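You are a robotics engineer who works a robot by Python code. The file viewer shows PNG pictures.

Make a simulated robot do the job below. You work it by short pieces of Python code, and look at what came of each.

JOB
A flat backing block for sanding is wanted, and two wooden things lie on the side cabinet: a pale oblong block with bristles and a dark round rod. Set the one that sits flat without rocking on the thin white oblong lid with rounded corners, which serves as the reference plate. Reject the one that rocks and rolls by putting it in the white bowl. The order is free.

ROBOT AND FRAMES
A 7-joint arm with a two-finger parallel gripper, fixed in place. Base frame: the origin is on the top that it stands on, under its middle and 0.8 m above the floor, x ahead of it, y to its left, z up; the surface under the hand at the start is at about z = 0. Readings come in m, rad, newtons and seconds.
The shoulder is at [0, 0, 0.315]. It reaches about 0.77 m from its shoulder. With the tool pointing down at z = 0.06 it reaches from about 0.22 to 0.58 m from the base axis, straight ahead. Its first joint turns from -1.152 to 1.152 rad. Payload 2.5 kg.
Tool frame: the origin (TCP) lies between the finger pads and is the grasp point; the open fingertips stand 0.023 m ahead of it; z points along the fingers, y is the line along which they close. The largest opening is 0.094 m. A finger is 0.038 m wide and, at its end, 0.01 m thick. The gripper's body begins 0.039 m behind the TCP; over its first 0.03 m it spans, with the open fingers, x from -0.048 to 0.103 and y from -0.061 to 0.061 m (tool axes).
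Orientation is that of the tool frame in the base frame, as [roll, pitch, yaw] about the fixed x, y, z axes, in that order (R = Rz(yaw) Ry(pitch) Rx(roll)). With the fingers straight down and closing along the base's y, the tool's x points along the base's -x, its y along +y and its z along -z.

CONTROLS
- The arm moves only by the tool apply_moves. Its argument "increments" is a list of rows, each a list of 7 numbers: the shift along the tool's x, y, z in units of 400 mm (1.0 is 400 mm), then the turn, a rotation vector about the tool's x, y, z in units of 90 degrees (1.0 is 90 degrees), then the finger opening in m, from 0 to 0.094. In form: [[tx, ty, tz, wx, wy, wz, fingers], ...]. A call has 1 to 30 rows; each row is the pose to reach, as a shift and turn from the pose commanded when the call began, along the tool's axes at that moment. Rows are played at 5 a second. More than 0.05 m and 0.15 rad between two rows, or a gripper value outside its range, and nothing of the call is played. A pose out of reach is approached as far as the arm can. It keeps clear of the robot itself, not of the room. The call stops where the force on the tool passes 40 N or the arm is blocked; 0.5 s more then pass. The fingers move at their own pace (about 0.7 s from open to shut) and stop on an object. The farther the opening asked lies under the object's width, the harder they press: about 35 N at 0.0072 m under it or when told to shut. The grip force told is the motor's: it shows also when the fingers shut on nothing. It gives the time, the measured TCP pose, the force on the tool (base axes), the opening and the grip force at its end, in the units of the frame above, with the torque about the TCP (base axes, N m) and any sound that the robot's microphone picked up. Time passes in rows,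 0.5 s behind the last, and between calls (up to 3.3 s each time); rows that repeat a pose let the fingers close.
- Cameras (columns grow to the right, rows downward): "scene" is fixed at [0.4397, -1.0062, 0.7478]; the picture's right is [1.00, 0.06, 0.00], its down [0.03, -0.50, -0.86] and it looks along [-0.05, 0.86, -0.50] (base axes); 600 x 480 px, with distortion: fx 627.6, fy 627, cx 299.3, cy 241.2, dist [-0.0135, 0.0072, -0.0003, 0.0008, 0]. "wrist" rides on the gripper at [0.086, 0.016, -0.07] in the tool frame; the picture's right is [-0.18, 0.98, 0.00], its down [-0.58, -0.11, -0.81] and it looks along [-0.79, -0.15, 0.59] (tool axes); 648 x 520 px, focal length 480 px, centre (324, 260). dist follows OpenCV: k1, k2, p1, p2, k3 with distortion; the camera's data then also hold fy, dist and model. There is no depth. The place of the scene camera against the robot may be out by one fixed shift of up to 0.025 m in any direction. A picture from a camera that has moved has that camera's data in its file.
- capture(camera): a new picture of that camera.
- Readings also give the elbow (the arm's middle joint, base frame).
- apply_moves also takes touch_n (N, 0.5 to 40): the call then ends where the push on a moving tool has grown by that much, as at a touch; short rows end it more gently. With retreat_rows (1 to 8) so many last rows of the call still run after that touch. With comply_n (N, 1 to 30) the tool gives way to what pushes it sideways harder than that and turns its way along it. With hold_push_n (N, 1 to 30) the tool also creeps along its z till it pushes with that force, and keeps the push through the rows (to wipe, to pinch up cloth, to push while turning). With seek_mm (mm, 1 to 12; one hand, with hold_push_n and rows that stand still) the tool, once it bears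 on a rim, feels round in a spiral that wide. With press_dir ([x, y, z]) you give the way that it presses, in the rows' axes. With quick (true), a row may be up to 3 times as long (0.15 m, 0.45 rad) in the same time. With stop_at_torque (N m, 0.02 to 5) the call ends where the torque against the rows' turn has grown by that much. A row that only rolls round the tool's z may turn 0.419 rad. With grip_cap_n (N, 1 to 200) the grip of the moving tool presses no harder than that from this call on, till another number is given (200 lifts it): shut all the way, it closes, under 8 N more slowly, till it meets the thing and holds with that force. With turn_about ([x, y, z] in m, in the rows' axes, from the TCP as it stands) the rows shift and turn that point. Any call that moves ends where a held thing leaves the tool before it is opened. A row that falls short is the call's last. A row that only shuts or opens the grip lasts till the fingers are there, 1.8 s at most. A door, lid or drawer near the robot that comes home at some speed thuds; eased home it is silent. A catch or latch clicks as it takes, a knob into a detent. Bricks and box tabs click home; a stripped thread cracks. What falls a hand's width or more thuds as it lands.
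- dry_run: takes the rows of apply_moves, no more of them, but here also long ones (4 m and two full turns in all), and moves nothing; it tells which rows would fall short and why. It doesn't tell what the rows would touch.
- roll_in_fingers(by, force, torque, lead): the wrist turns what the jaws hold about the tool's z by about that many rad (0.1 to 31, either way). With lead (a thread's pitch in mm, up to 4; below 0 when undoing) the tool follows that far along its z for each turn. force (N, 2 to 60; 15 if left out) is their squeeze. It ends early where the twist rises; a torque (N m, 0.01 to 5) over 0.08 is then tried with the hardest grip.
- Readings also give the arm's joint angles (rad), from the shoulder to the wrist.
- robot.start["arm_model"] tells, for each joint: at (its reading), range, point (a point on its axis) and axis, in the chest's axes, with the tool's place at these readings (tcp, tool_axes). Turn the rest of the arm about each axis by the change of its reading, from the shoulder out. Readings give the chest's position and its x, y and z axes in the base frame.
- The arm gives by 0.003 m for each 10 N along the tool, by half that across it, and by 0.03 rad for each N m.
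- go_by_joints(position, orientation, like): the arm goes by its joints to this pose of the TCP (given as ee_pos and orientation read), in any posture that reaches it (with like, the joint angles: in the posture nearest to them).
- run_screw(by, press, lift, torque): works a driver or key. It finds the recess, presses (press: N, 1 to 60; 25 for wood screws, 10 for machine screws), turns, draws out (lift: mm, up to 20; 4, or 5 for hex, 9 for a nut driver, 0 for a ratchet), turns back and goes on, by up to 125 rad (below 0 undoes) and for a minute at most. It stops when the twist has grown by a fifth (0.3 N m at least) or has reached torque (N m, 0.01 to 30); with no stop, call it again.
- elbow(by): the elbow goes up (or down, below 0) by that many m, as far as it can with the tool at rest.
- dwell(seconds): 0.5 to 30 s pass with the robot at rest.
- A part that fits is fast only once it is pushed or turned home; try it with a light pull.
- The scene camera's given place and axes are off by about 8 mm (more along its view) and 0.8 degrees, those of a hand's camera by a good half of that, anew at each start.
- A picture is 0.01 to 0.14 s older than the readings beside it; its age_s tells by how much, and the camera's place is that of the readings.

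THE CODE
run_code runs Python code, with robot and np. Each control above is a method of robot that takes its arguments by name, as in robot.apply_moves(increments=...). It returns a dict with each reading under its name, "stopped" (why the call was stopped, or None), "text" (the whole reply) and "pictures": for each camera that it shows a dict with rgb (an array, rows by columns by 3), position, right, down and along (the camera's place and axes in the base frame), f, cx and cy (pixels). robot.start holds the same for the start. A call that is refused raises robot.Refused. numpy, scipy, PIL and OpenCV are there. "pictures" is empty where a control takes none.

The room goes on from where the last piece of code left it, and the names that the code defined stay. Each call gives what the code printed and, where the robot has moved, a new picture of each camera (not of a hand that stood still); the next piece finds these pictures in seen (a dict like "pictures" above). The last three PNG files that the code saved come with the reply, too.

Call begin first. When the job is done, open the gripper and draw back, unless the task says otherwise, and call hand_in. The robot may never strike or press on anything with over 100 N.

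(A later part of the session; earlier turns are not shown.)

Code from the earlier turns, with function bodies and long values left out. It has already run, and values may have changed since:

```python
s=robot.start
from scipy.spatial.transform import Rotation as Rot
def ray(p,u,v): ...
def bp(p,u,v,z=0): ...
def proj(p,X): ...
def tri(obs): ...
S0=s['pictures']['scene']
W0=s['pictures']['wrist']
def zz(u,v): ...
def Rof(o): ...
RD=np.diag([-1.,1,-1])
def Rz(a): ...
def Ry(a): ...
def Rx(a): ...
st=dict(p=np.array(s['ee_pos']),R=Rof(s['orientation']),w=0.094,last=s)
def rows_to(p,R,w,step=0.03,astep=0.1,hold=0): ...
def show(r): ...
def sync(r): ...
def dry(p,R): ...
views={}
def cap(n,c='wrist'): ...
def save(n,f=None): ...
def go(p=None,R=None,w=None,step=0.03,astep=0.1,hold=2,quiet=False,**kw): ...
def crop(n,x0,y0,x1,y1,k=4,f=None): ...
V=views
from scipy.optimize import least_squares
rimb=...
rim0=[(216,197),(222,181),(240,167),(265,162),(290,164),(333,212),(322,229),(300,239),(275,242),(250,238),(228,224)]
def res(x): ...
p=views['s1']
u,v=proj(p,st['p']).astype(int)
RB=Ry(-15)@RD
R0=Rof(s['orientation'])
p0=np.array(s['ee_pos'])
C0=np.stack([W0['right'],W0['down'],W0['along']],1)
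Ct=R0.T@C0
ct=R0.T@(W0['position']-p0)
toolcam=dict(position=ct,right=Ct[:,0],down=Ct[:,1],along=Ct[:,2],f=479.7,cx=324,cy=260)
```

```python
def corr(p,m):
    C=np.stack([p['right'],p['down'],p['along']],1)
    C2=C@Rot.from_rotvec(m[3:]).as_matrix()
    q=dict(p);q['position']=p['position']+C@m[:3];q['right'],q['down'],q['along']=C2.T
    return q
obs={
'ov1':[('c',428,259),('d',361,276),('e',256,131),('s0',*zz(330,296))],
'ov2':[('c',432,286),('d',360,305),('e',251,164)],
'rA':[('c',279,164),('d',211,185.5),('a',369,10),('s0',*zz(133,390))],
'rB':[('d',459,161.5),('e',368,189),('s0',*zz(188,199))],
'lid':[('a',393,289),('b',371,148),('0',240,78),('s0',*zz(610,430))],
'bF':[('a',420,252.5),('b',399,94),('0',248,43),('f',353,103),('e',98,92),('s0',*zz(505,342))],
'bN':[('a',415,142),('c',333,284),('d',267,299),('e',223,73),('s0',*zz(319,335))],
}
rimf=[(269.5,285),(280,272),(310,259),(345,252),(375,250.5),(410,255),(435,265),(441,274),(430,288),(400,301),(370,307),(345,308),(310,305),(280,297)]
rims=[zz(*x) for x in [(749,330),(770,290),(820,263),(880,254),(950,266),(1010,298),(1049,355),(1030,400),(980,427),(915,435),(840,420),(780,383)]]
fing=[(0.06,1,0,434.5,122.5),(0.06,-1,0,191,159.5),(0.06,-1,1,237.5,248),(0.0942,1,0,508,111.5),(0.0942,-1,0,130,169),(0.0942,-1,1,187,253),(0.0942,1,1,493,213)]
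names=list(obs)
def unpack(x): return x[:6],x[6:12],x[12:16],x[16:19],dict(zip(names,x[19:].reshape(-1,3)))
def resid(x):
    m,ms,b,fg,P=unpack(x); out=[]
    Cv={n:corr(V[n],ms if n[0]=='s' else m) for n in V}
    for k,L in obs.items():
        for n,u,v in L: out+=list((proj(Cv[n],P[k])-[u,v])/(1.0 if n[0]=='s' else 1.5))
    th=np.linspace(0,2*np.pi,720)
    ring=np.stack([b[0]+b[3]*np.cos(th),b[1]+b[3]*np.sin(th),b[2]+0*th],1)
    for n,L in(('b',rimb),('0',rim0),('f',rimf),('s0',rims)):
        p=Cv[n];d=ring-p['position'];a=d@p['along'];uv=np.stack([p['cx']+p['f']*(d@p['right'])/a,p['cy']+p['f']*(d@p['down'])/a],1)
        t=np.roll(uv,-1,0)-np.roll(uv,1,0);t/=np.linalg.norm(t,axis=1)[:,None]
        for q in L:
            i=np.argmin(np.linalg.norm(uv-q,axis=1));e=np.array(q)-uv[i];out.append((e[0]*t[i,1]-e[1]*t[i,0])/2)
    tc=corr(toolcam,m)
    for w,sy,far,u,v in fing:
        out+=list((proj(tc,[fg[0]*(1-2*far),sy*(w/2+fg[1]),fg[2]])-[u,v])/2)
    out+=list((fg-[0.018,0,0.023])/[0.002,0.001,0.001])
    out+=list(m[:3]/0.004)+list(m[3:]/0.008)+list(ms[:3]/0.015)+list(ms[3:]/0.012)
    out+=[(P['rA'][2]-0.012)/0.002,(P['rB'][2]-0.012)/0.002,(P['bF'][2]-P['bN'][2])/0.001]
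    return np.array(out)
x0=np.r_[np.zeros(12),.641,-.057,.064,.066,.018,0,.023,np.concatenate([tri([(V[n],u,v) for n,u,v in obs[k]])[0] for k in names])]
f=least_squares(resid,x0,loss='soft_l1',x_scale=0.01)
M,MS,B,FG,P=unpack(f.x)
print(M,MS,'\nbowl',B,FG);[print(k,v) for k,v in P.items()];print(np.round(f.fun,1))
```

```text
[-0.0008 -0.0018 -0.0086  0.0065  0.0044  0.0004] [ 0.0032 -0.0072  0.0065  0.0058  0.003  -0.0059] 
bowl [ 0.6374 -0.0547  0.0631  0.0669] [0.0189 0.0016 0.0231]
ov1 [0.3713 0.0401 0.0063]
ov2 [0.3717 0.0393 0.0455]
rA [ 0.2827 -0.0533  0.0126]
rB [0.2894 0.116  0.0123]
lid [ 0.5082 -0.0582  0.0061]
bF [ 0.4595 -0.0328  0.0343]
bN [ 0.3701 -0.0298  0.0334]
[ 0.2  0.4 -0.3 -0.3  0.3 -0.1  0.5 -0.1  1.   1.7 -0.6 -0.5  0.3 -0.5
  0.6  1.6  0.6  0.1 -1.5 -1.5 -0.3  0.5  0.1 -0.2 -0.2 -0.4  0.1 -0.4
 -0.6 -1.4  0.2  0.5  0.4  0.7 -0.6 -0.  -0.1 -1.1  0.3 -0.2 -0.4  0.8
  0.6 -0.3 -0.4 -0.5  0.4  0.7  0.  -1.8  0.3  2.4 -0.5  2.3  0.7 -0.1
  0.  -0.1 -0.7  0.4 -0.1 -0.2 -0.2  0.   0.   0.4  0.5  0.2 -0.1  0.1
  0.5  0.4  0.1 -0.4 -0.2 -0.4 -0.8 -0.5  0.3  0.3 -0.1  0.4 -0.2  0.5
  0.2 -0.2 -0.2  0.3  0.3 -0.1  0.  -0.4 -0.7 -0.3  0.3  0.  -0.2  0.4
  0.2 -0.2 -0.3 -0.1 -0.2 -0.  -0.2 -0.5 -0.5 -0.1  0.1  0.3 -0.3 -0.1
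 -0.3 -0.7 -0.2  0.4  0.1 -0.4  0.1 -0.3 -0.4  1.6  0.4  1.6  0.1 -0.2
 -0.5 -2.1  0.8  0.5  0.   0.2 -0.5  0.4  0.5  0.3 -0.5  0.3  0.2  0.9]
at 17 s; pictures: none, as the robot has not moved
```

```python
def cv(n): return corr(V[n],MS if n[0]=='s' else M)
for uv in [(390,150),(440,146),(399,243),(444,238)]: print('brush',bp(cv('a'),*uv,.03))
for uv in [(304,145),(435,143),(368,110),(375,187),(340,114),(400,107),(345,189.5),(405,182)]: print('lid',bp(cv('b'),*uv,.008))
RB=Rz(-1)@Ry(-15)@RD
go([0.408,-0.0318,0.072],RB,w=0.058,step=0.015,hold=3)
cap('g')
```

```text
brush [ 0.3762 -0.048   0.03  ]
brush [ 0.3784 -0.0123  0.03  ]
brush [ 0.4526 -0.0485  0.03  ]
brush [ 0.4527 -0.013   0.03  ]
lid [ 0.4958 -0.1132  0.008 ]
lid [ 0.5103 -0.0061  0.008 ]
lid [ 0.4752 -0.0571  0.008 ]
lid [ 0.5423 -0.0591  0.008 ]
lid [ 0.4749 -0.0796  0.008 ]
lid [ 0.4767 -0.0319  0.008 ]
lid [ 0.5409 -0.0853  0.008 ]
lid [ 0.5414 -0.033   0.008 ]
{'stopped': None, 'ee_pos': [0.4049, -0.0329, 0.0714], 'orientation': [3.14, 0.257, 3.124], 'force': [-0.1, -0.4, -0.1], 'ft_torque': [-0.05, 0.01, -0.01], 'width': 0.0578, 'finger_force': 0.1, 'joint angles': [0.072, 0.782, -0.021, 1.995, 0.309, 0.113, -0.37]}
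at 19 s; pictures: scene, wrist
```

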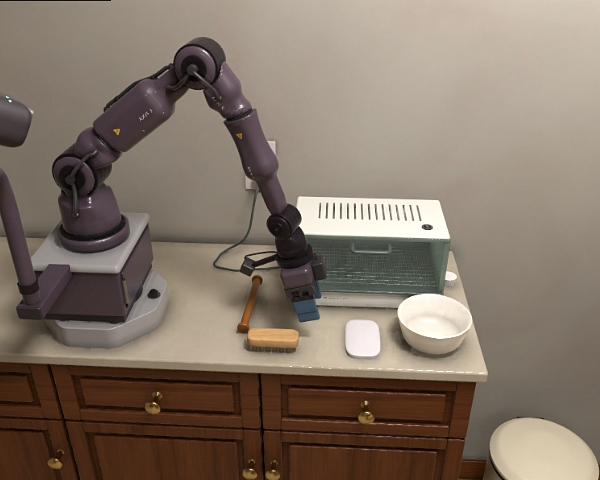

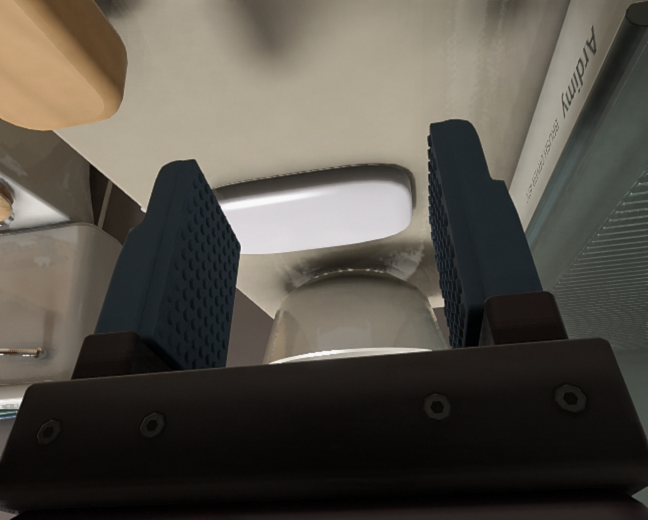

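```python
print(st['last']['text'])
r=robot.dwell(seconds=1.5);print(r['text'])
cap('s2','scene')
crop('s2',210,250,400,380,6)
for uv in [(247,335),(299,337),(273,335)]: print(bp(cv('s2'),*uv,.034))
```

```text
t: 18.6
ee_pos: [0.4049, -0.0329, 0.0714]
orientation: [3.14, 0.257, 3.124]
force: [-0.1, -0.4, -0.1]
mean force: [0.22, -0.21, -0.29]
ft_torque: [-0.05, 0.01, -0.01]
width: 0.0578
finger_force: 0.1
joint angles: [0.072, 0.782, -0.021, 1.995, 0.309, 0.113, -0.37]
elbow: [0.2302, -0.0179, 0.5088]
joints allow a turn about the tool's z of: [4.189, -4.014]
chest position: [0.0005, 0.0005, 0.3147]
chest axes: [[1.0, 0.0, 0.0], [0.0, 1.0, 0.0], [0.0, 0.0, 1.0]]
t: 20.2
ee_pos: [0.4049, -0.0329, 0.0716]
orientation: [3.14, 0.257, 3.124]
force: [-0.1, -0.4, -0.1]
mean force: [0.05, 0.01, -0.1]
ft_torque: [0.01, -0.01, 0.0]
width: 0.0578
finger_force: 0.0
joint angles: [0.072, 0.782, -0.023, 1.997, 0.309, 0.113, -0.37]
elbow: [0.2305, -0.0162, 0.5095]
chest position: [0.0005, 0.0005, 0.3147]
chest axes: [[1.0, 0.0, 0.0], [0.0, 1.0, 0.0], [0.0, 0.0, 1.0]]
[ 0.2981 -0.1017  0.034 ]
[ 0.3927 -0.1009  0.034 ]
[ 0.3452 -0.0984  0.034 ]
at 20 s; pictures: scene, wrist, crop_s2.png
```

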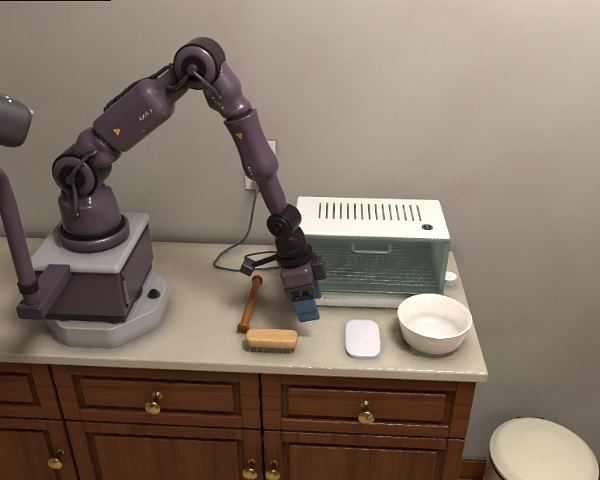

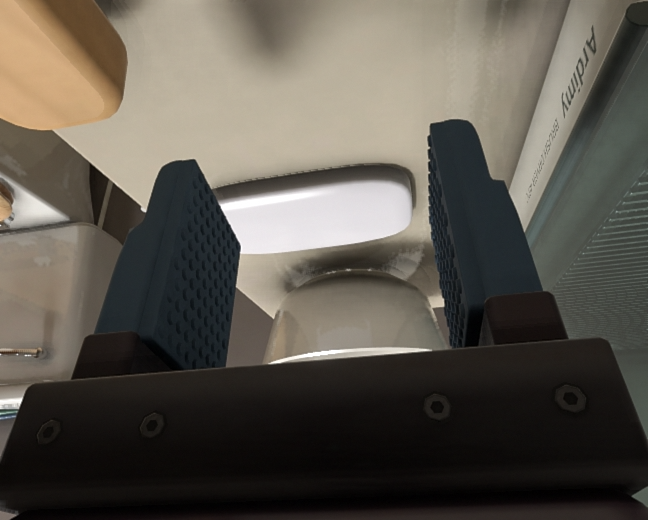

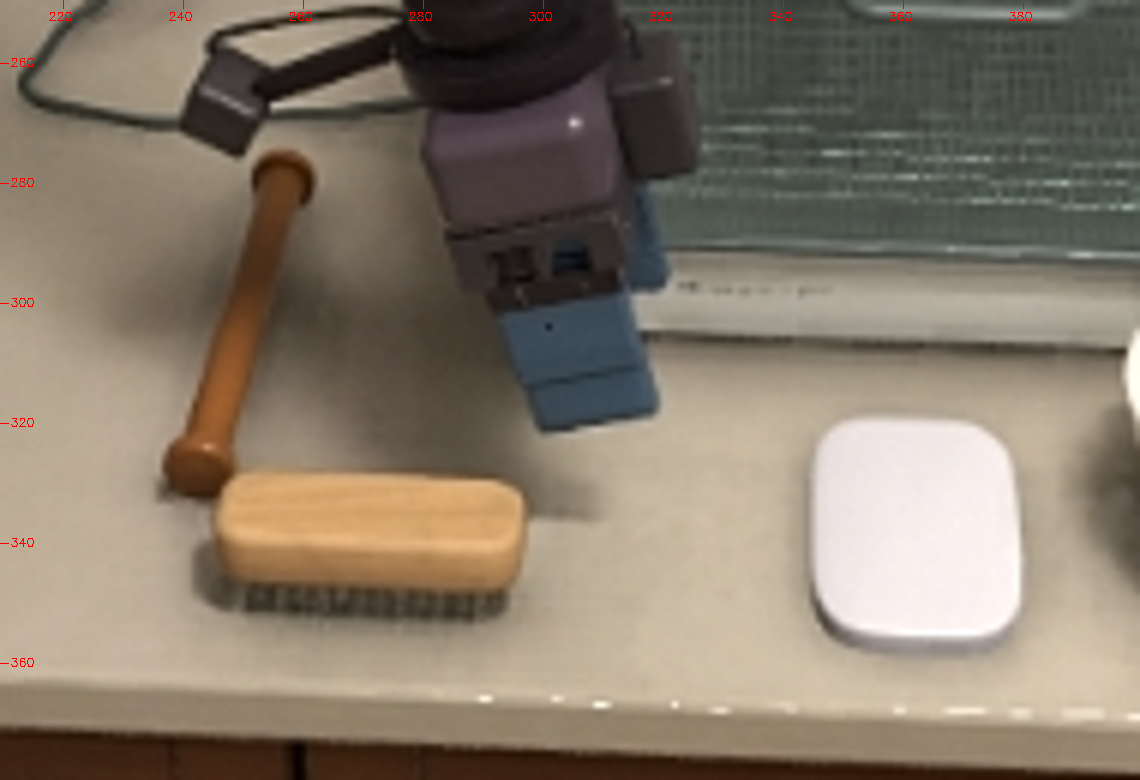

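```python
go([0.39,-0.05,0.14],RB,quiet=True)
go([0.31,-0.095,0.16],Ry(15)@RD,hold=3)
cap('h');cap('s3','scene')
crop('h',230,0,450,320,3)
```

```text
{'stopped': None, 'ee_pos': [0.3078, -0.0956, 0.1597], 'orientation': [3.142, -0.257, 3.139], 'force': [-1.0, 0.4, 0.5], 'ft_torque': [-0.03, -0.03, 0.01], 'width': 0.0578, 'finger_force': 0.0, 'joint angles': [0.035, 0.548, -0.272, 2.023, 0.091, 0.836, -0.353]}
at 24 s; pictures: scene, wrist, crop_h.png
```

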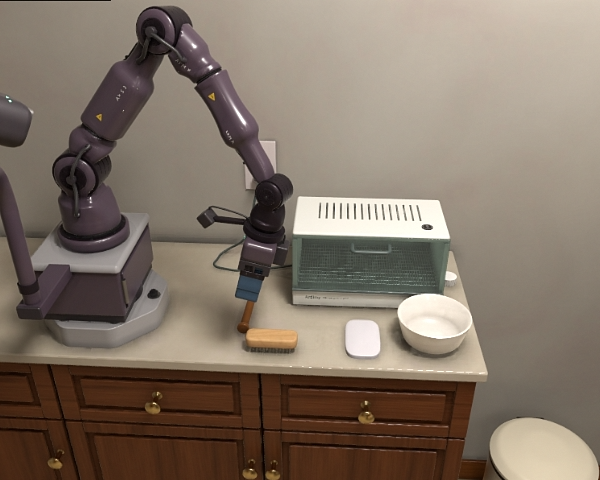

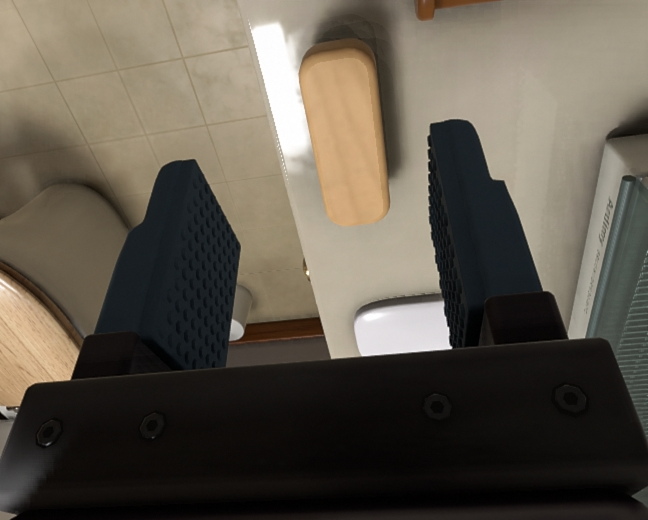

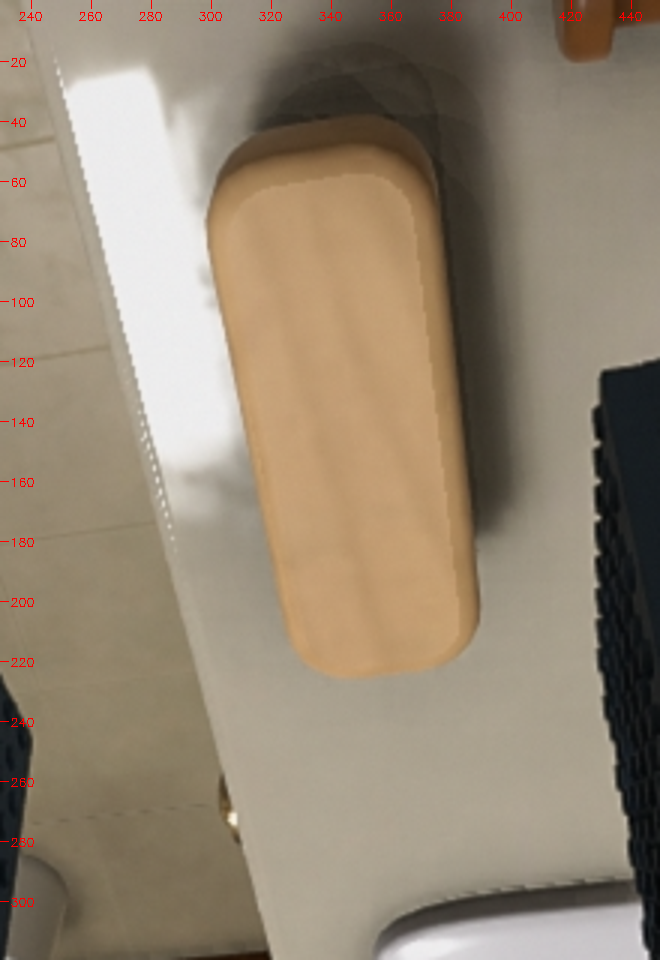

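```python
Q=[bp(cv('h'),*uv,.03) for uv in [(299.5,80),(377,70),(325,207),(389.5,198),(338,49),(358,224)]]
for q in Q: print(q)
a=(Q[0]+Q[1])/2;b=(Q[2]+Q[3])/2; byaw=np.degrees(np.arctan2(b[1]-a[1],b[0]-a[0])); bc=(Q[4]+Q[5])/2; bc[1]=(a[1]+b[1])/2
print(bc,byaw)
RB=Rz(byaw)@Ry(-12)@RD
go([bc[0]-0.006,bc[1],0.075],RB,w=0.062,step=0.015,hold=3)
cap('i')
```

```text
[ 0.3051 -0.1132  0.03  ]
[ 0.3065 -0.0774  0.03  ]
[ 0.3752 -0.1137  0.03  ]
[ 0.3747 -0.0781  0.03  ]
[ 0.2946 -0.0935  0.03  ]
[ 0.3891 -0.0972  0.03  ]
[ 0.3419 -0.0956  0.03  ] -0.4780168853553212
{'stopped': None, 'ee_pos': [0.3357, -0.0936, 0.0764], 'orientation': [3.14, 0.204, 3.14], 'force': [0.2, 0.3, 0.4], 'ft_torque': [-0.01, 0.0, -0.04], 'width': 0.0619, 'finger_force': 0.1, 'joint angles': [0.367, 0.7, 0.072, 2.19, 0.3, 0.061, -0.611]}
at 25 s; pictures: scene, wrist
```

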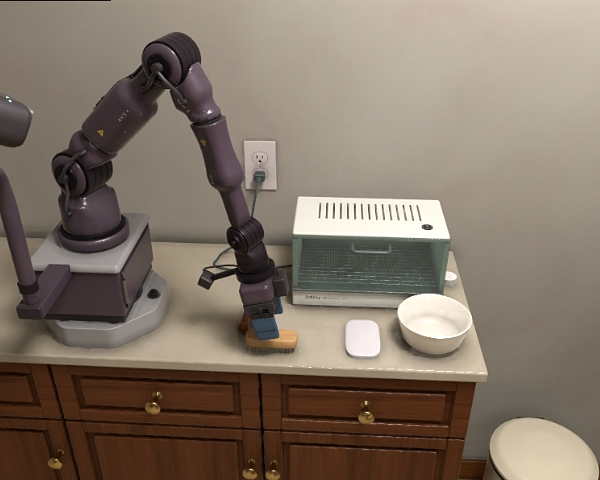

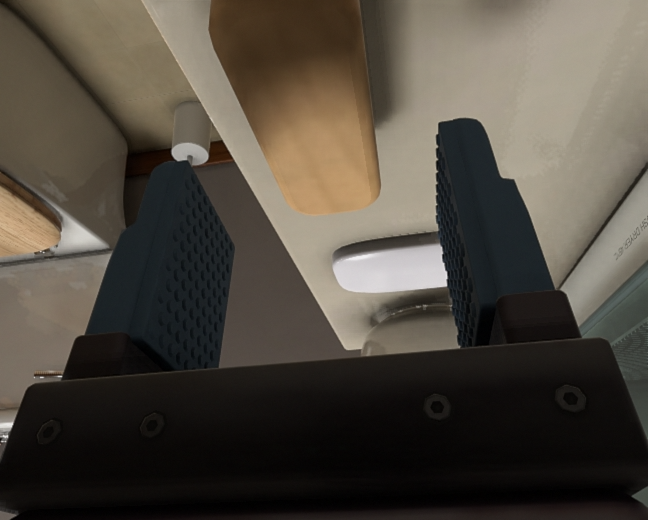

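```python
for uv in [(210,35),(361,10),(283,198),(380,187),(335,213)]: print(bp(cv('i'),*uv,.031))
r=go([0.340,-0.0956,0.034],RB,step=0.008,hold=2,touch_n=4)
cap('j')
```

```text
[ 0.304  -0.1134  0.031 ]
[ 0.3049 -0.0775  0.031 ]
[ 0.3771 -0.1148  0.031 ]
[ 0.3785 -0.0786  0.031 ]
[ 0.3927 -0.0976  0.031 ]
{'stopped': None, 'ee_pos': [0.3394, -0.0964, 0.0338], 'orientation': [3.139, 0.21, 3.132], 'force': [-0.5, 0.2, -0.1], 'ft_torque': [0.01, 0.01, 0.02], 'width': 0.0619, 'finger_force': 0.0, 'joint angles': [0.405, 0.852, 0.106, 2.129, 0.284, -0.035, -0.62]}
at 28 s; pictures: scene, wrist
```

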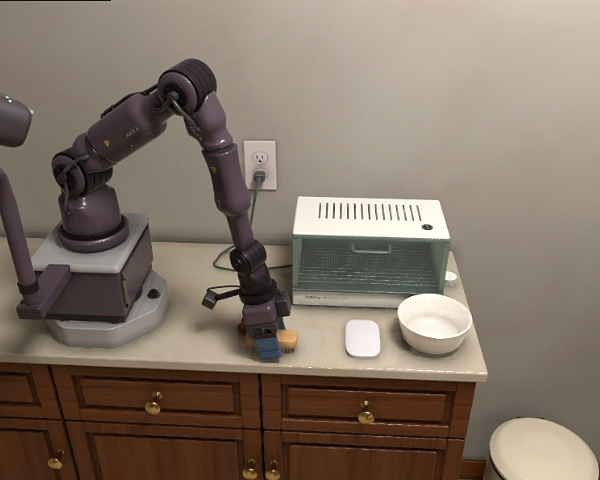

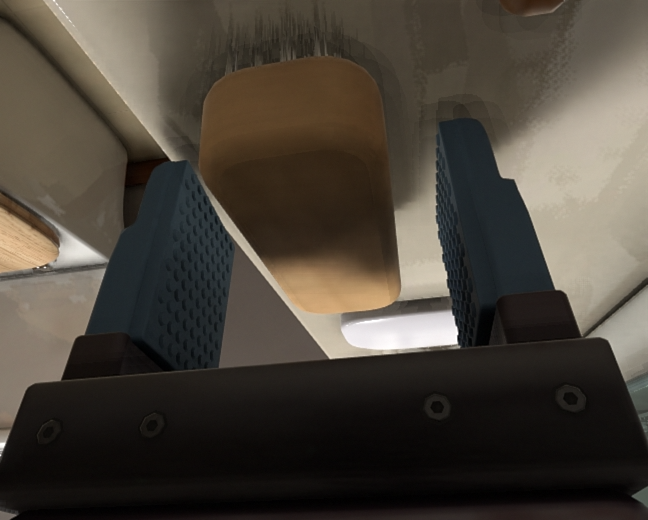

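```python
r=go(w=0.0,hold=5,grip_cap_n=20)
Gp,GR=st['p'].copy(),st['R'].copy()
cap('k');save('k')
if 0.028<r['width']<0.04:
    r=go(Gp+[0,0,0.07],step=0.012,hold=2)
cap('l')
```

```text
{'stopped': None, 'ee_pos': [0.3394, -0.0961, 0.0338], 'orientation': [3.14, 0.211, 3.126], 'force': [0.2, 0.3, -0.3], 'ft_torque': [-0.03, 0.03, 0.0], 'width': 0.0352, 'finger_force': 20.4, 'joint angles': [0.4, 0.852, 0.103, 2.129, 0.29, -0.037, -0.613]}
{'stopped': None, 'ee_pos': [0.34, -0.096, 0.1045], 'orientation': [3.14, 0.211, 3.126], 'force': [0.2, 0.2, -0.7], 'ft_torque': [-0.01, -0.01, 0.03], 'width': 0.0352, 'finger_force': 20.7, 'joint angles': [0.333, 0.609, 0.033, 2.194, 0.291, 0.147, -0.576]}
at 32 s; pictures: scene, wrist, k.png
```

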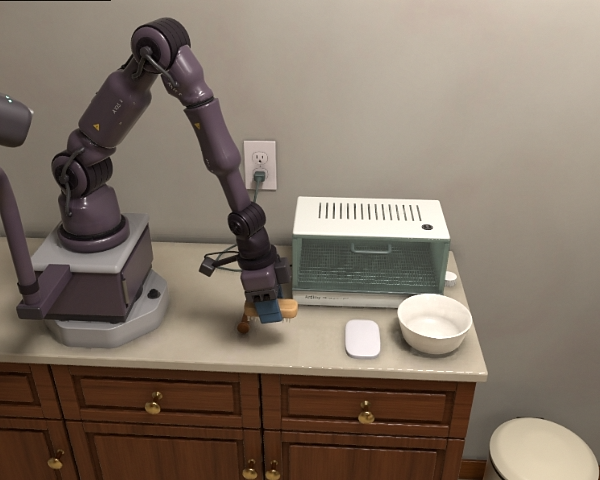

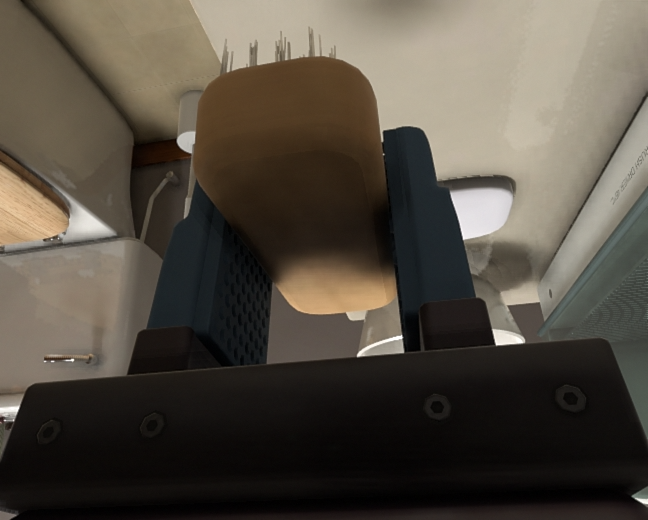

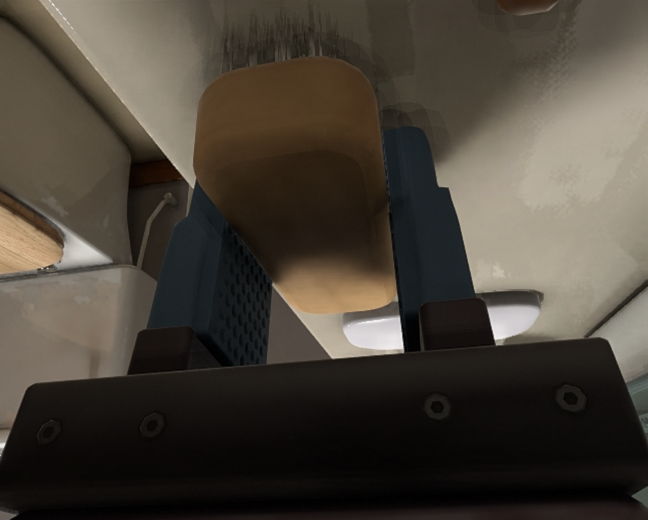

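```python
RP=Rz(89.6)@GR
dry([0.5085,-0.062,0.045],RP)
go([0.40,-0.09,0.11],RP,quiet=False)
go([0.5085,-0.063,0.075],RP,step=0.02,hold=3)
cap('m');cap('s4','scene');crop('s4',300,230,480,380,5)
```

```text
every row is in reach
{'stopped': None, 'ee_pos': [0.4003, -0.0888, 0.1102], 'orientation': [3.141, 0.212, -1.595], 'force': [0.5, 0.6, 0.1], 'ft_torque': [0.03, 0.0, 0.0], 'width': 0.0352, 'finger_force': 20.9, 'joint angles': [0.665, 0.838, 0.473, 1.777, -0.234, 0.663, -1.682]}
{'stopped': None, 'ee_pos': [0.51, -0.0639, 0.0746], 'orientation': [3.14, 0.212, -1.586], 'force': [0.0, 0.3, 0.0], 'ft_torque': [0.0, 0.0, 0.0], 'width': 0.0352, 'finger_force': 21.0, 'joint angles': [0.442, 1.152, 0.44, 1.22, -0.253, 0.874, -1.628]}
at 38 s; pictures: scene, wrist, crop_s4.png
```

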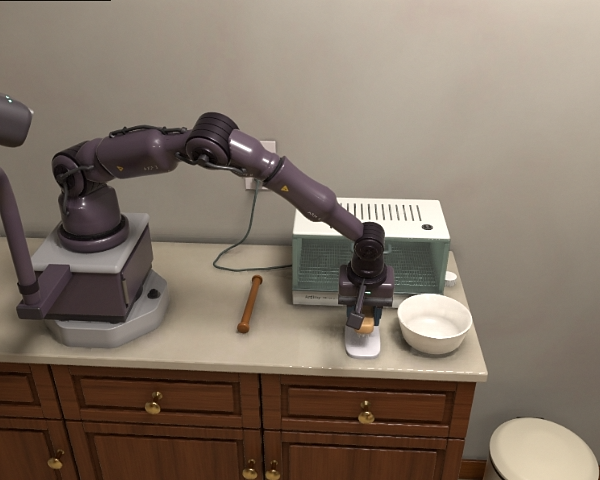

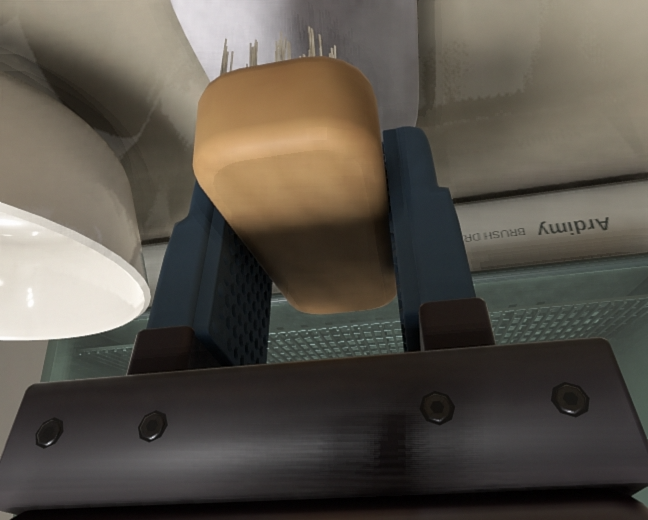

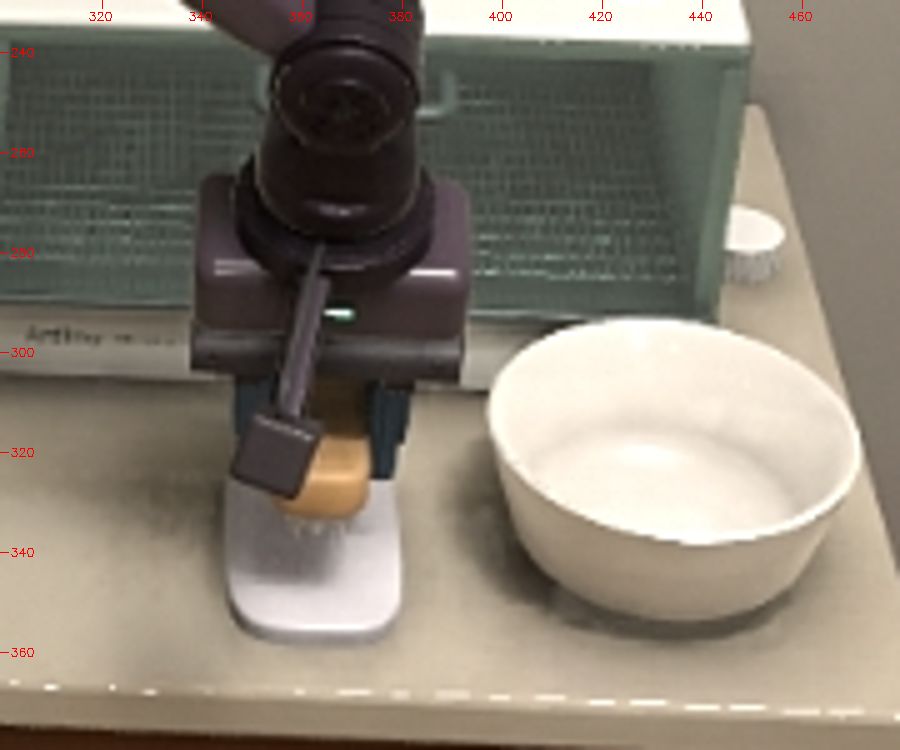

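```python
for uv in [(417,20),(418,100),(172,5),(205,72)]: print(bp(cv('m'),*uv,.007))
r=go([0.5085,-0.0625,0.054],RP,step=0.008,hold=2,touch_n=3)
if not r['stopped']:
    r=go([0.5085,-0.0625,0.037],RP,step=0.001,hold=1,touch_n=2)
print(r['text'])
r=robot.dwell(seconds=0.5);sync(r);print(r['text'])
```

```text
[ 0.4778 -0.0699  0.007 ]
[ 0.4781 -0.037   0.007 ]
[ 0.5439 -0.09    0.007 ]
[ 0.5448 -0.0659  0.007 ]
{'stopped': None, 'ee_pos': [0.5073, -0.0617, 0.0527], 'orientation': [3.139, 0.213, -1.594], 'force': [0.9, -0.3, -0.7], 'ft_torque': [0.02, 0.02, 0.03], 'width': 0.0352, 'finger_force': 20.7, 'joint angles': [0.436, 1.194, 0.428, 1.216, -0.258, 0.834, -1.625]}
{'stopped': "stopped in row 11: the force on the tool changed by as much as was asked; the commanded pose now lies on the row's line, as far along as the tool got", 'ee_pos': [0.508, -0.0635, 0.0439], 'orientation': [3.141, 0.205, -1.595], 'force': [0.3, -0.5, 0.0], 'ft_torque': [0.06, -0.03, 0.02], 'width': 0.0352, 'finger_force': 21.0, 'joint angles': [0.426, 1.213, 0.421, 1.199, -0.265, 0.827, -1.621]}
["stopped in row 11: the force on the tool changed by as much as was asked; the commanded pose now lies on the row's line, as far along as the tool got"]
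t: 41.8
ee_pos: [0.508, -0.0635, 0.0439]
orientation: [3.141, 0.205, -1.595]
force: [0.3, -0.5, 0.0]
ft_torque: [0.06, -0.03, 0.02]
width: 0.0352
finger_force: 21.0
joint angles: [0.426, 1.213, 0.421, 1.199, -0.265, 0.827, -1.621]
elbow: [0.2683, -0.1087, 0.3991]
joints allow a turn about the tool's z of: [5.236, -1.745]
chest position: [0.0005, 0.0005, 0.3147]
chest axes: [[1.0, 0.0, 0.0], [0.0, 1.0, 0.0], [0.0, 0.0, 1.0]]
stopped in row 11: the force on the tool changed by as much as was asked; the commanded pose now lies on the row's line, as far along as the tool got
t: 42.4
ee_pos: [0.508, -0.0634, 0.0439]
orientation: [3.141, 0.205, -1.595]
force: [-0.6, -0.3, 0.7]
mean force: [0.11, -0.63, 0.7]
ft_torque: [0.06, 0.03, 0.02]
width: 0.0352
finger_force: 20.0
joint angles: [0.426, 1.213, 0.421, 1.199, -0.265, 0.827, -1.621]
elbow: [0.2683, -0.1087, 0.3991]
chest position: [0.0005, 0.0005, 0.3147]
chest axes: [[1.0, 0.0, 0.0], [0.0, 1.0, 0.0], [0.0, 0.0, 1.0]]
at 42 s; pictures: scene, wrist
```

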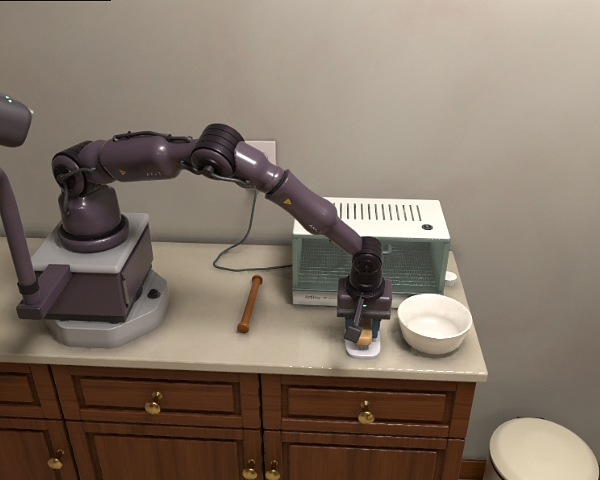

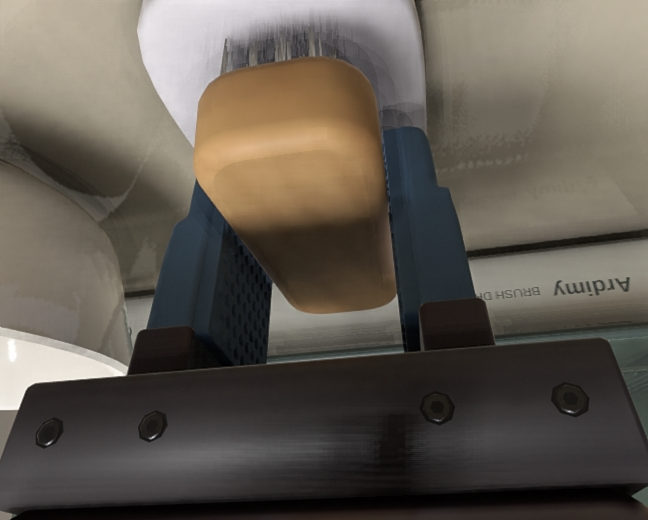

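```python
r=go(w=0.056,hold=3)
p=st['p'].copy()
go(p+[0,-0.008,0.06],step=0.012,hold=1)
go([0.47,-0.11,0.16],hold=2)
cap('n');cap('s5','scene');crop('s5',300,260,480,380,5)
```

```text
{'stopped': None, 'ee_pos': [0.5079, -0.0631, 0.0439], 'orientation': [3.141, 0.205, -1.595], 'force': [-1.1, 0.4, -0.1], 'ft_torque': [0.0, 0.0, -0.02], 'width': 0.0564, 'finger_force': 0.0, 'joint angles': [0.426, 1.213, 0.419, 1.201, -0.265, 0.826, -1.621]}
{'stopped': None, 'ee_pos': [0.5093, -0.0705, 0.1078], 'orientation': [3.141, 0.205, -1.595], 'force': [0.5, -0.2, -0.3], 'ft_torque': [-0.02, 0.02, 0.03], 'width': 0.0564, 'finger_force': 0.1, 'joint angles': [0.461, 1.079, 0.449, 1.241, -0.241, 0.925, -1.625]}
{'stopped': None, 'ee_pos': [0.4705, -0.1089, 0.1582], 'orientation': [3.141, 0.205, -1.595], 'force': [-0.3, -0.4, -1.0], 'ft_torque': [0.02, 0.0, 0.0], 'width': 0.0564, 'finger_force': 0.1, 'joint angles': [0.602, 0.897, 0.482, 1.421, -0.213, 0.948, -1.693]}
at 46 s; pictures: scene, wrist, crop_s5.png
```

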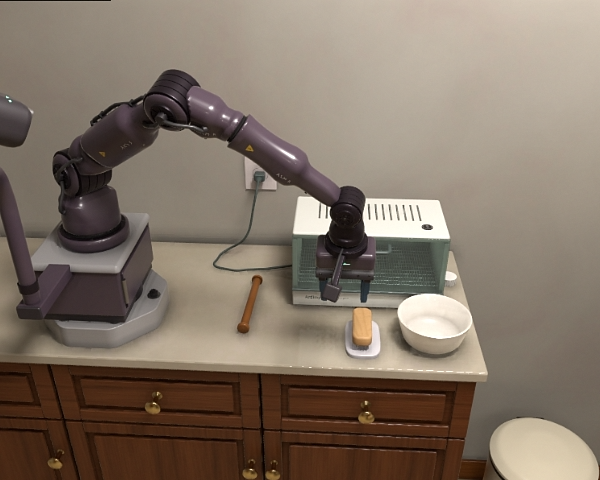

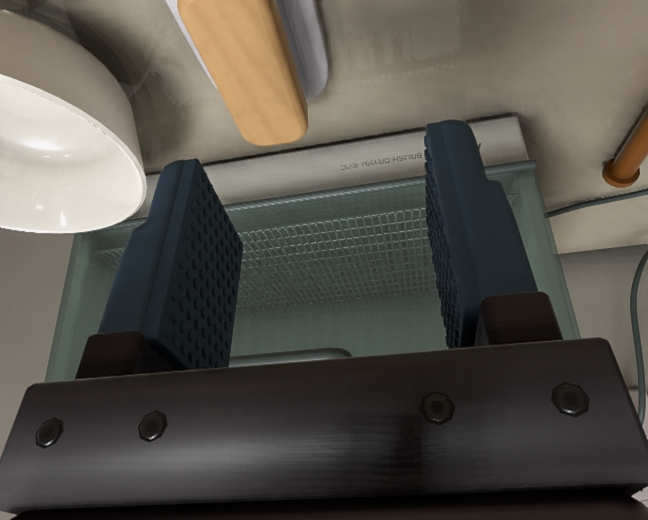

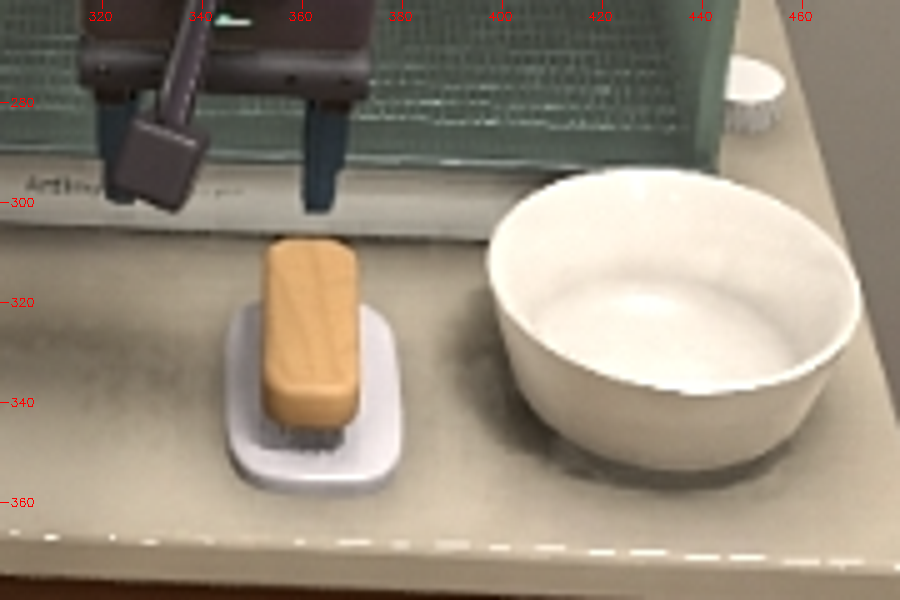

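```python
from scipy.spatial import cKDTree
def boxpts(lo,hi,d=0.004):
    ax=[np.linspace(a,b,max(2,int((b-a)/d)+1)) for a,b in zip(lo,hi)]
    return np.stack(np.meshgrid(*ax),-1).reshape(-1,3)
def hand(w):
    H={}
    H['fing']=np.vstack([boxpts([-.019,w/2,.003],[.019,w/2+.011,.023],.002),boxpts([-.019,-w/2-.011,.003],[.019,-w/2,.023],.002),boxpts([-.019,w/2,-.039],[.019,w/2+.015,.003],.002),boxpts([-.019,-w/2-.015,-.039],[.019,-w/2,.003],.002)])
    H['body']=np.vstack([boxpts([-.027,-.05,-.095],[.027,.05,-.039]),boxpts([-.05,-.025,-.085],[-.025,.025,-.04])])
    H['cam']=boxpts([.07,0,-.09],[.105,.035,-.05])
    H['wrist']=boxpts([-.036,-.036,-.2],[.036,.036,-.095],.006)
    return H
th=np.linspace(0,2*np.pi,160)
bowlp=np.vstack([np.stack([B[0]+r_*np.cos(th),B[1]+r_*np.sin(th),z_+0*th],1) for z_ in np.linspace(.018,.063,16) for r_ in (0.067-(0.063-z_)*.32,0.063-(0.063-z_)*.32)])
OB={'bowl':cKDTree(bowlp),'oven':cKDTree(boxpts([.37,.033,0],[.68,.045,.185],.005)),'handle':cKDTree(boxpts([.485,0,.138],[.565,.035,.156])),'brush':cKDTree(boxpts([.49,-.107,.01],[.527,-.012,.045]))}
def clear(p,R,w):
    out={}
    for k,Pt in hand(w).items():
        X=Pt@R.T+p
        for o,T in OB.items():
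            d=T.query(X)[0].min()
            if d<0.03: out[k+'-'+o]=round(float(d),4)
        if X[:,2].min()<0.03: out[k+'-table']=round(float(X[:,2].min()),4)
    return out
rc=(P['rA']+P['rB'])/2; rc[2]=0.012
u0=P['rA']-P['rB'];u0[2]=0;u0/=np.linalg.norm(u0)
ryaw=np.degrees(np.arctan2(-u0[1],-u0[0]));print(rc,ryaw)
lam=20
RG=Rz(ryaw)@Ry(-lam)@RD; pG=rc-0.012*u0; pG[2]=0.0305
low0=rc-0.089*u0
def frame(phi,the,rho):
    u=np.array([np.cos(np.radians(the))*np.cos(np.radians(phi)),np.cos(np.radians(the))*np.sin(np.radians(phi)),np.sin(np.radians(the))])
    h=np.cross([0,0,1],u);h/=np.linalg.norm(h);F=np.stack([u,h,np.cross(u,h)],1)
    return Rot.from_rotvec(u*np.radians(rho)).as_matrix()@F
F0=frame(ryaw-180,0,0)
def place(phi,the,rho,rad=0.038,zl=0.019):
    T=frame(phi,the,rho)@F0.T
    low=np.array([B[0]-rad*np.cos(np.radians(phi)),B[1]-rad*np.sin(np.radians(phi)),zl])
    return low+T@(pG-low0),T@RG
print('grasp',clear(pG,RG,0.05))
for phi in(-100,-90,-75):
  for rho in(20,25,30):
    p,R=place(phi,28,rho); wr=p-0.171*R[:,2]
    print(phi,rho,p,R[:,2],round(np.linalg.norm(wr-[0,0,.315]),3),clear(p,R,0.032))
```

```text
[0.286  0.0314 0.012 ] 87.71480636089375
grasp {'fing-table': 0.0024}
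-100 20 [ 0.6274 -0.0751  0.0705] [ 0.297  -0.1667 -0.9402] 0.585 {'fing-bowl': 0.0044, 'body-bowl': 0.0249, 'body-handle': 0.02, 'wrist-handle': 0.0211}
-100 25 [ 0.6259 -0.0752  0.07  ] [ 0.3741 -0.1653 -0.9125] 0.571 {'fing-bowl': 0.0039, 'body-bowl': 0.0202, 'body-handle': 0.0168, 'wrist-handle': 0.0216}
-100 30 [ 0.6244 -0.0753  0.0693] [ 0.4488 -0.1604 -0.8791] 0.558 {'fing-bowl': 0.0032, 'body-bowl': 0.0162, 'body-handle': 0.0184, 'wrist-handle': 0.0225}
-90 20 [ 0.6311 -0.0766  0.0705] [ 0.3214 -0.1126 -0.9402] 0.585 {'fing-bowl': 0.0044, 'body-bowl': 0.0249, 'body-handle': 0.0241}
-90 25 [ 0.6296 -0.0769  0.07  ] [ 0.3971 -0.0978 -0.9125] 0.572 {'fing-bowl': 0.0039, 'body-bowl': 0.0201, 'body-handle': 0.0251}
-90 30 [ 0.6282 -0.0772  0.0693] [ 0.4698 -0.0801 -0.8791] 0.56 {'fing-bowl': 0.0033, 'body-bowl': 0.0162, 'body-handle': 0.0259}
-75 20 [ 0.637  -0.0775  0.0705] [ 0.3396 -0.0255 -0.9402] 0.589 {'fing-bowl': 0.0044, 'body-bowl': 0.0249}
-75 25 [ 0.6356 -0.0781  0.07  ] [ 0.4089  0.0083 -0.9125] 0.578 {'fing-bowl': 0.0039, 'body-bowl': 0.0202}
-75 30 [ 0.6343 -0.0788  0.0693] [ 0.4746  0.0443 -0.8791] 0.568 {'fing-bowl': 0.0032, 'body-bowl': 0.0162}
at 46 s; pictures: none, as the robot has not moved
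```

```python
for off in(0.02,0.025,0.03):
    pG=rc-off*u0; pG[2]=0.0305
    p,R=place(-90,28,24); wr=p-0.171*R[:,2]
    print(off,p,round(np.linalg.norm(wr-[0,0,.315]),3),clear(p,R,0.032))
pG=rc-0.025*u0; pG[2]=0.0305
go([0.33,-0.06,0.16],RG,w=0.05,quiet=True)
go(pG+[0,-0.015,0.05],RG,step=0.02,hold=3)
cap('o')
print([proj(cv('o'),X) for X in (P['rA'],rc,P['rB'])])
```

```text
0.02 [ 0.6299 -0.0697  0.0663] 0.574 {'fing-bowl': 0.0088, 'body-bowl': 0.0175, 'body-handle': 0.0199, 'wrist-handle': 0.0264}
0.025 [ 0.6299 -0.0653  0.064 ] 0.574 {'fing-bowl': 0.0117, 'body-bowl': 0.0154, 'body-handle': 0.0179, 'wrist-handle': 0.0219}
0.03 [ 0.6299 -0.0609  0.0616] 0.574 {'fing-bowl': 0.014, 'fing-table': 0.0277, 'body-bowl': 0.0136, 'body-handle': 0.0172, 'wrist-handle': 0.0172}
{'stopped': None, 'ee_pos': [0.2858, 0.0364, 0.0789], 'orientation': [3.141, 0.348, -1.602], 'force': [-0.4, 0.7, -0.1], 'ft_torque': [-0.03, -0.01, 0.02], 'width': 0.0501, 'finger_force': 0.0, 'joint angles': [0.574, 0.77, 0.532, 2.306, -0.082, 0.188, -1.623]}
[array([ 151.7062, -548.4654]), array([304.5463,  18.1557]), array([342.9963, 161.905 ])]
at 50 s; pictures: scene, wrist
```

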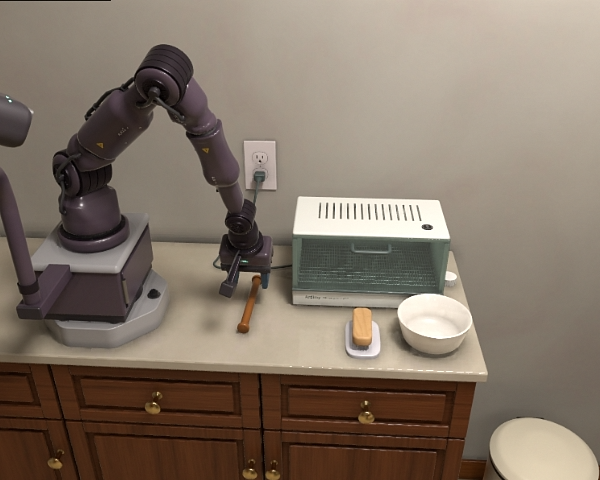

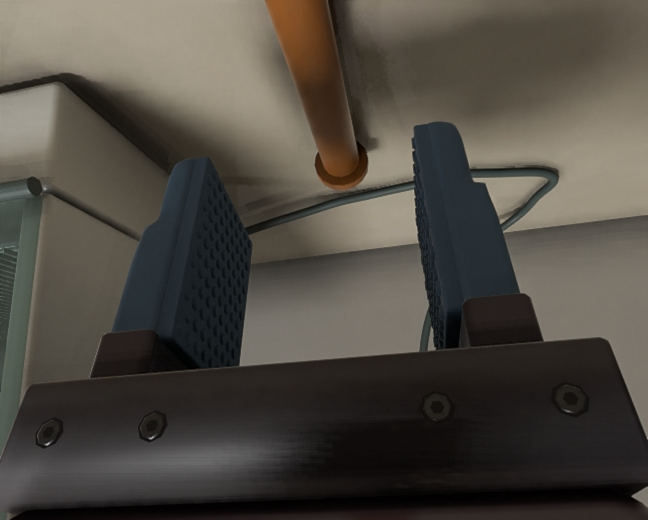

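```python
pG=rc-0.023*u0; pG[2]=0.0305
r=go(pG+[0,0,0.012],RG,step=0.008,hold=2,touch_n=4)
if not r['stopped']: r=go(pG,RG,step=0.003,hold=2,touch_n=3)
cap('p')
print(pG,[proj(cv('p'),X) for X in (P['rA'],rc,P['rB'])])
```

```text
{'stopped': None, 'ee_pos': [0.2857, 0.057, 0.0433], 'orientation': [-3.14, 0.351, -1.613], 'force': [0.4, 0.6, -0.4], 'ft_torque': [0.01, -0.02, 0.01], 'width': 0.0501, 'finger_force': 0.0, 'joint angles': [0.45, 0.895, 0.459, 2.262, -0.086, 0.077, -1.587]}
{'stopped': None, 'ee_pos': [0.2878, 0.0544, 0.0312], 'orientation': [-3.14, 0.351, -1.613], 'force': [-0.3, -0.1, 0.2], 'ft_torque': [0.03, -0.01, 0.02], 'width': 0.0501, 'finger_force': 0.0, 'joint angles': [0.449, 0.937, 0.442, 2.241, -0.099, 0.058, -1.595]}
[0.287  0.0543 0.0305] [array([ -66.4502, -772.3507]), array([305.2324, 137.2055]), array([351.7688, 252.8007])]
at 54 s; pictures: scene, wrist
```

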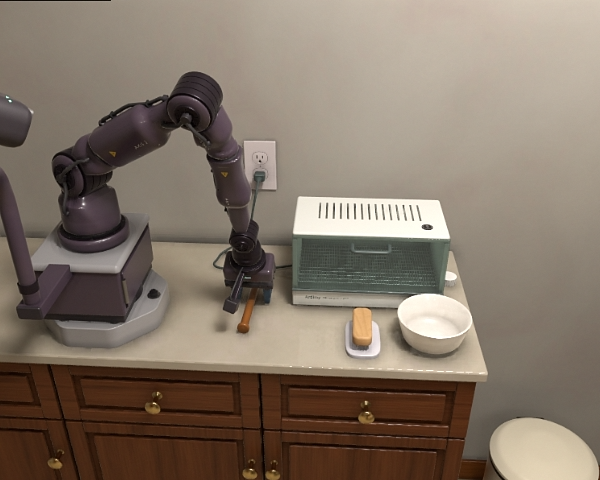

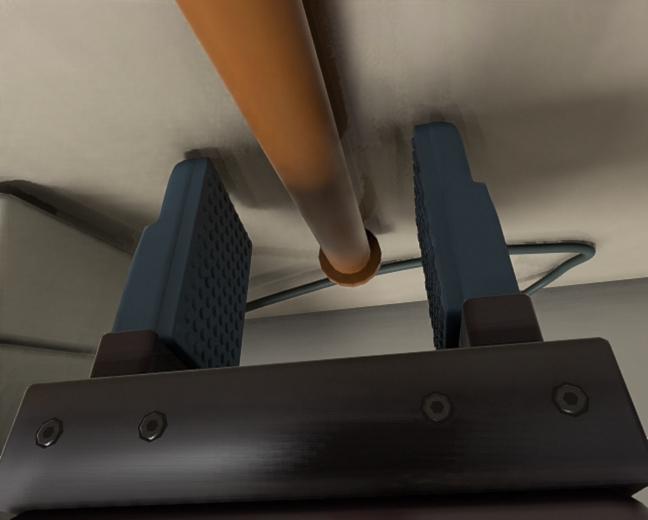

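```python
r=go(w=0.0,hold=5,grip_cap_n=25)
pG,RG=st['p'].copy(),st['R'].copy()
cap('q');save('q')
if 0.012<r['width']<0.022:
    r=go(pG+[0,-0.01,0.08],step=0.012,hold=2)
cap('r')
```

```text
{'stopped': None, 'ee_pos': [0.2878, 0.0544, 0.0311], 'orientation': [-3.14, 0.351, -1.613], 'force': [-0.2, -0.2, -0.4], 'ft_torque': [0.0, 0.0, -0.01], 'width': 0.0144, 'finger_force': 21.2, 'joint angles': [0.449, 0.937, 0.442, 2.241, -0.099, 0.058, -1.595]}
{'stopped': None, 'ee_pos': [0.2849, 0.0452, 0.1109], 'orientation': [-3.14, 0.351, -1.613], 'force': [-0.2, -0.6, -0.8], 'ft_torque': [0.02, 0.03, 0.02], 'width': 0.0144, 'finger_force': 20.7, 'joint angles': [0.614, 0.665, 0.616, 2.33, -0.059, 0.265, -1.574]}
at 58 s; pictures: scene, wrist, q.png
```

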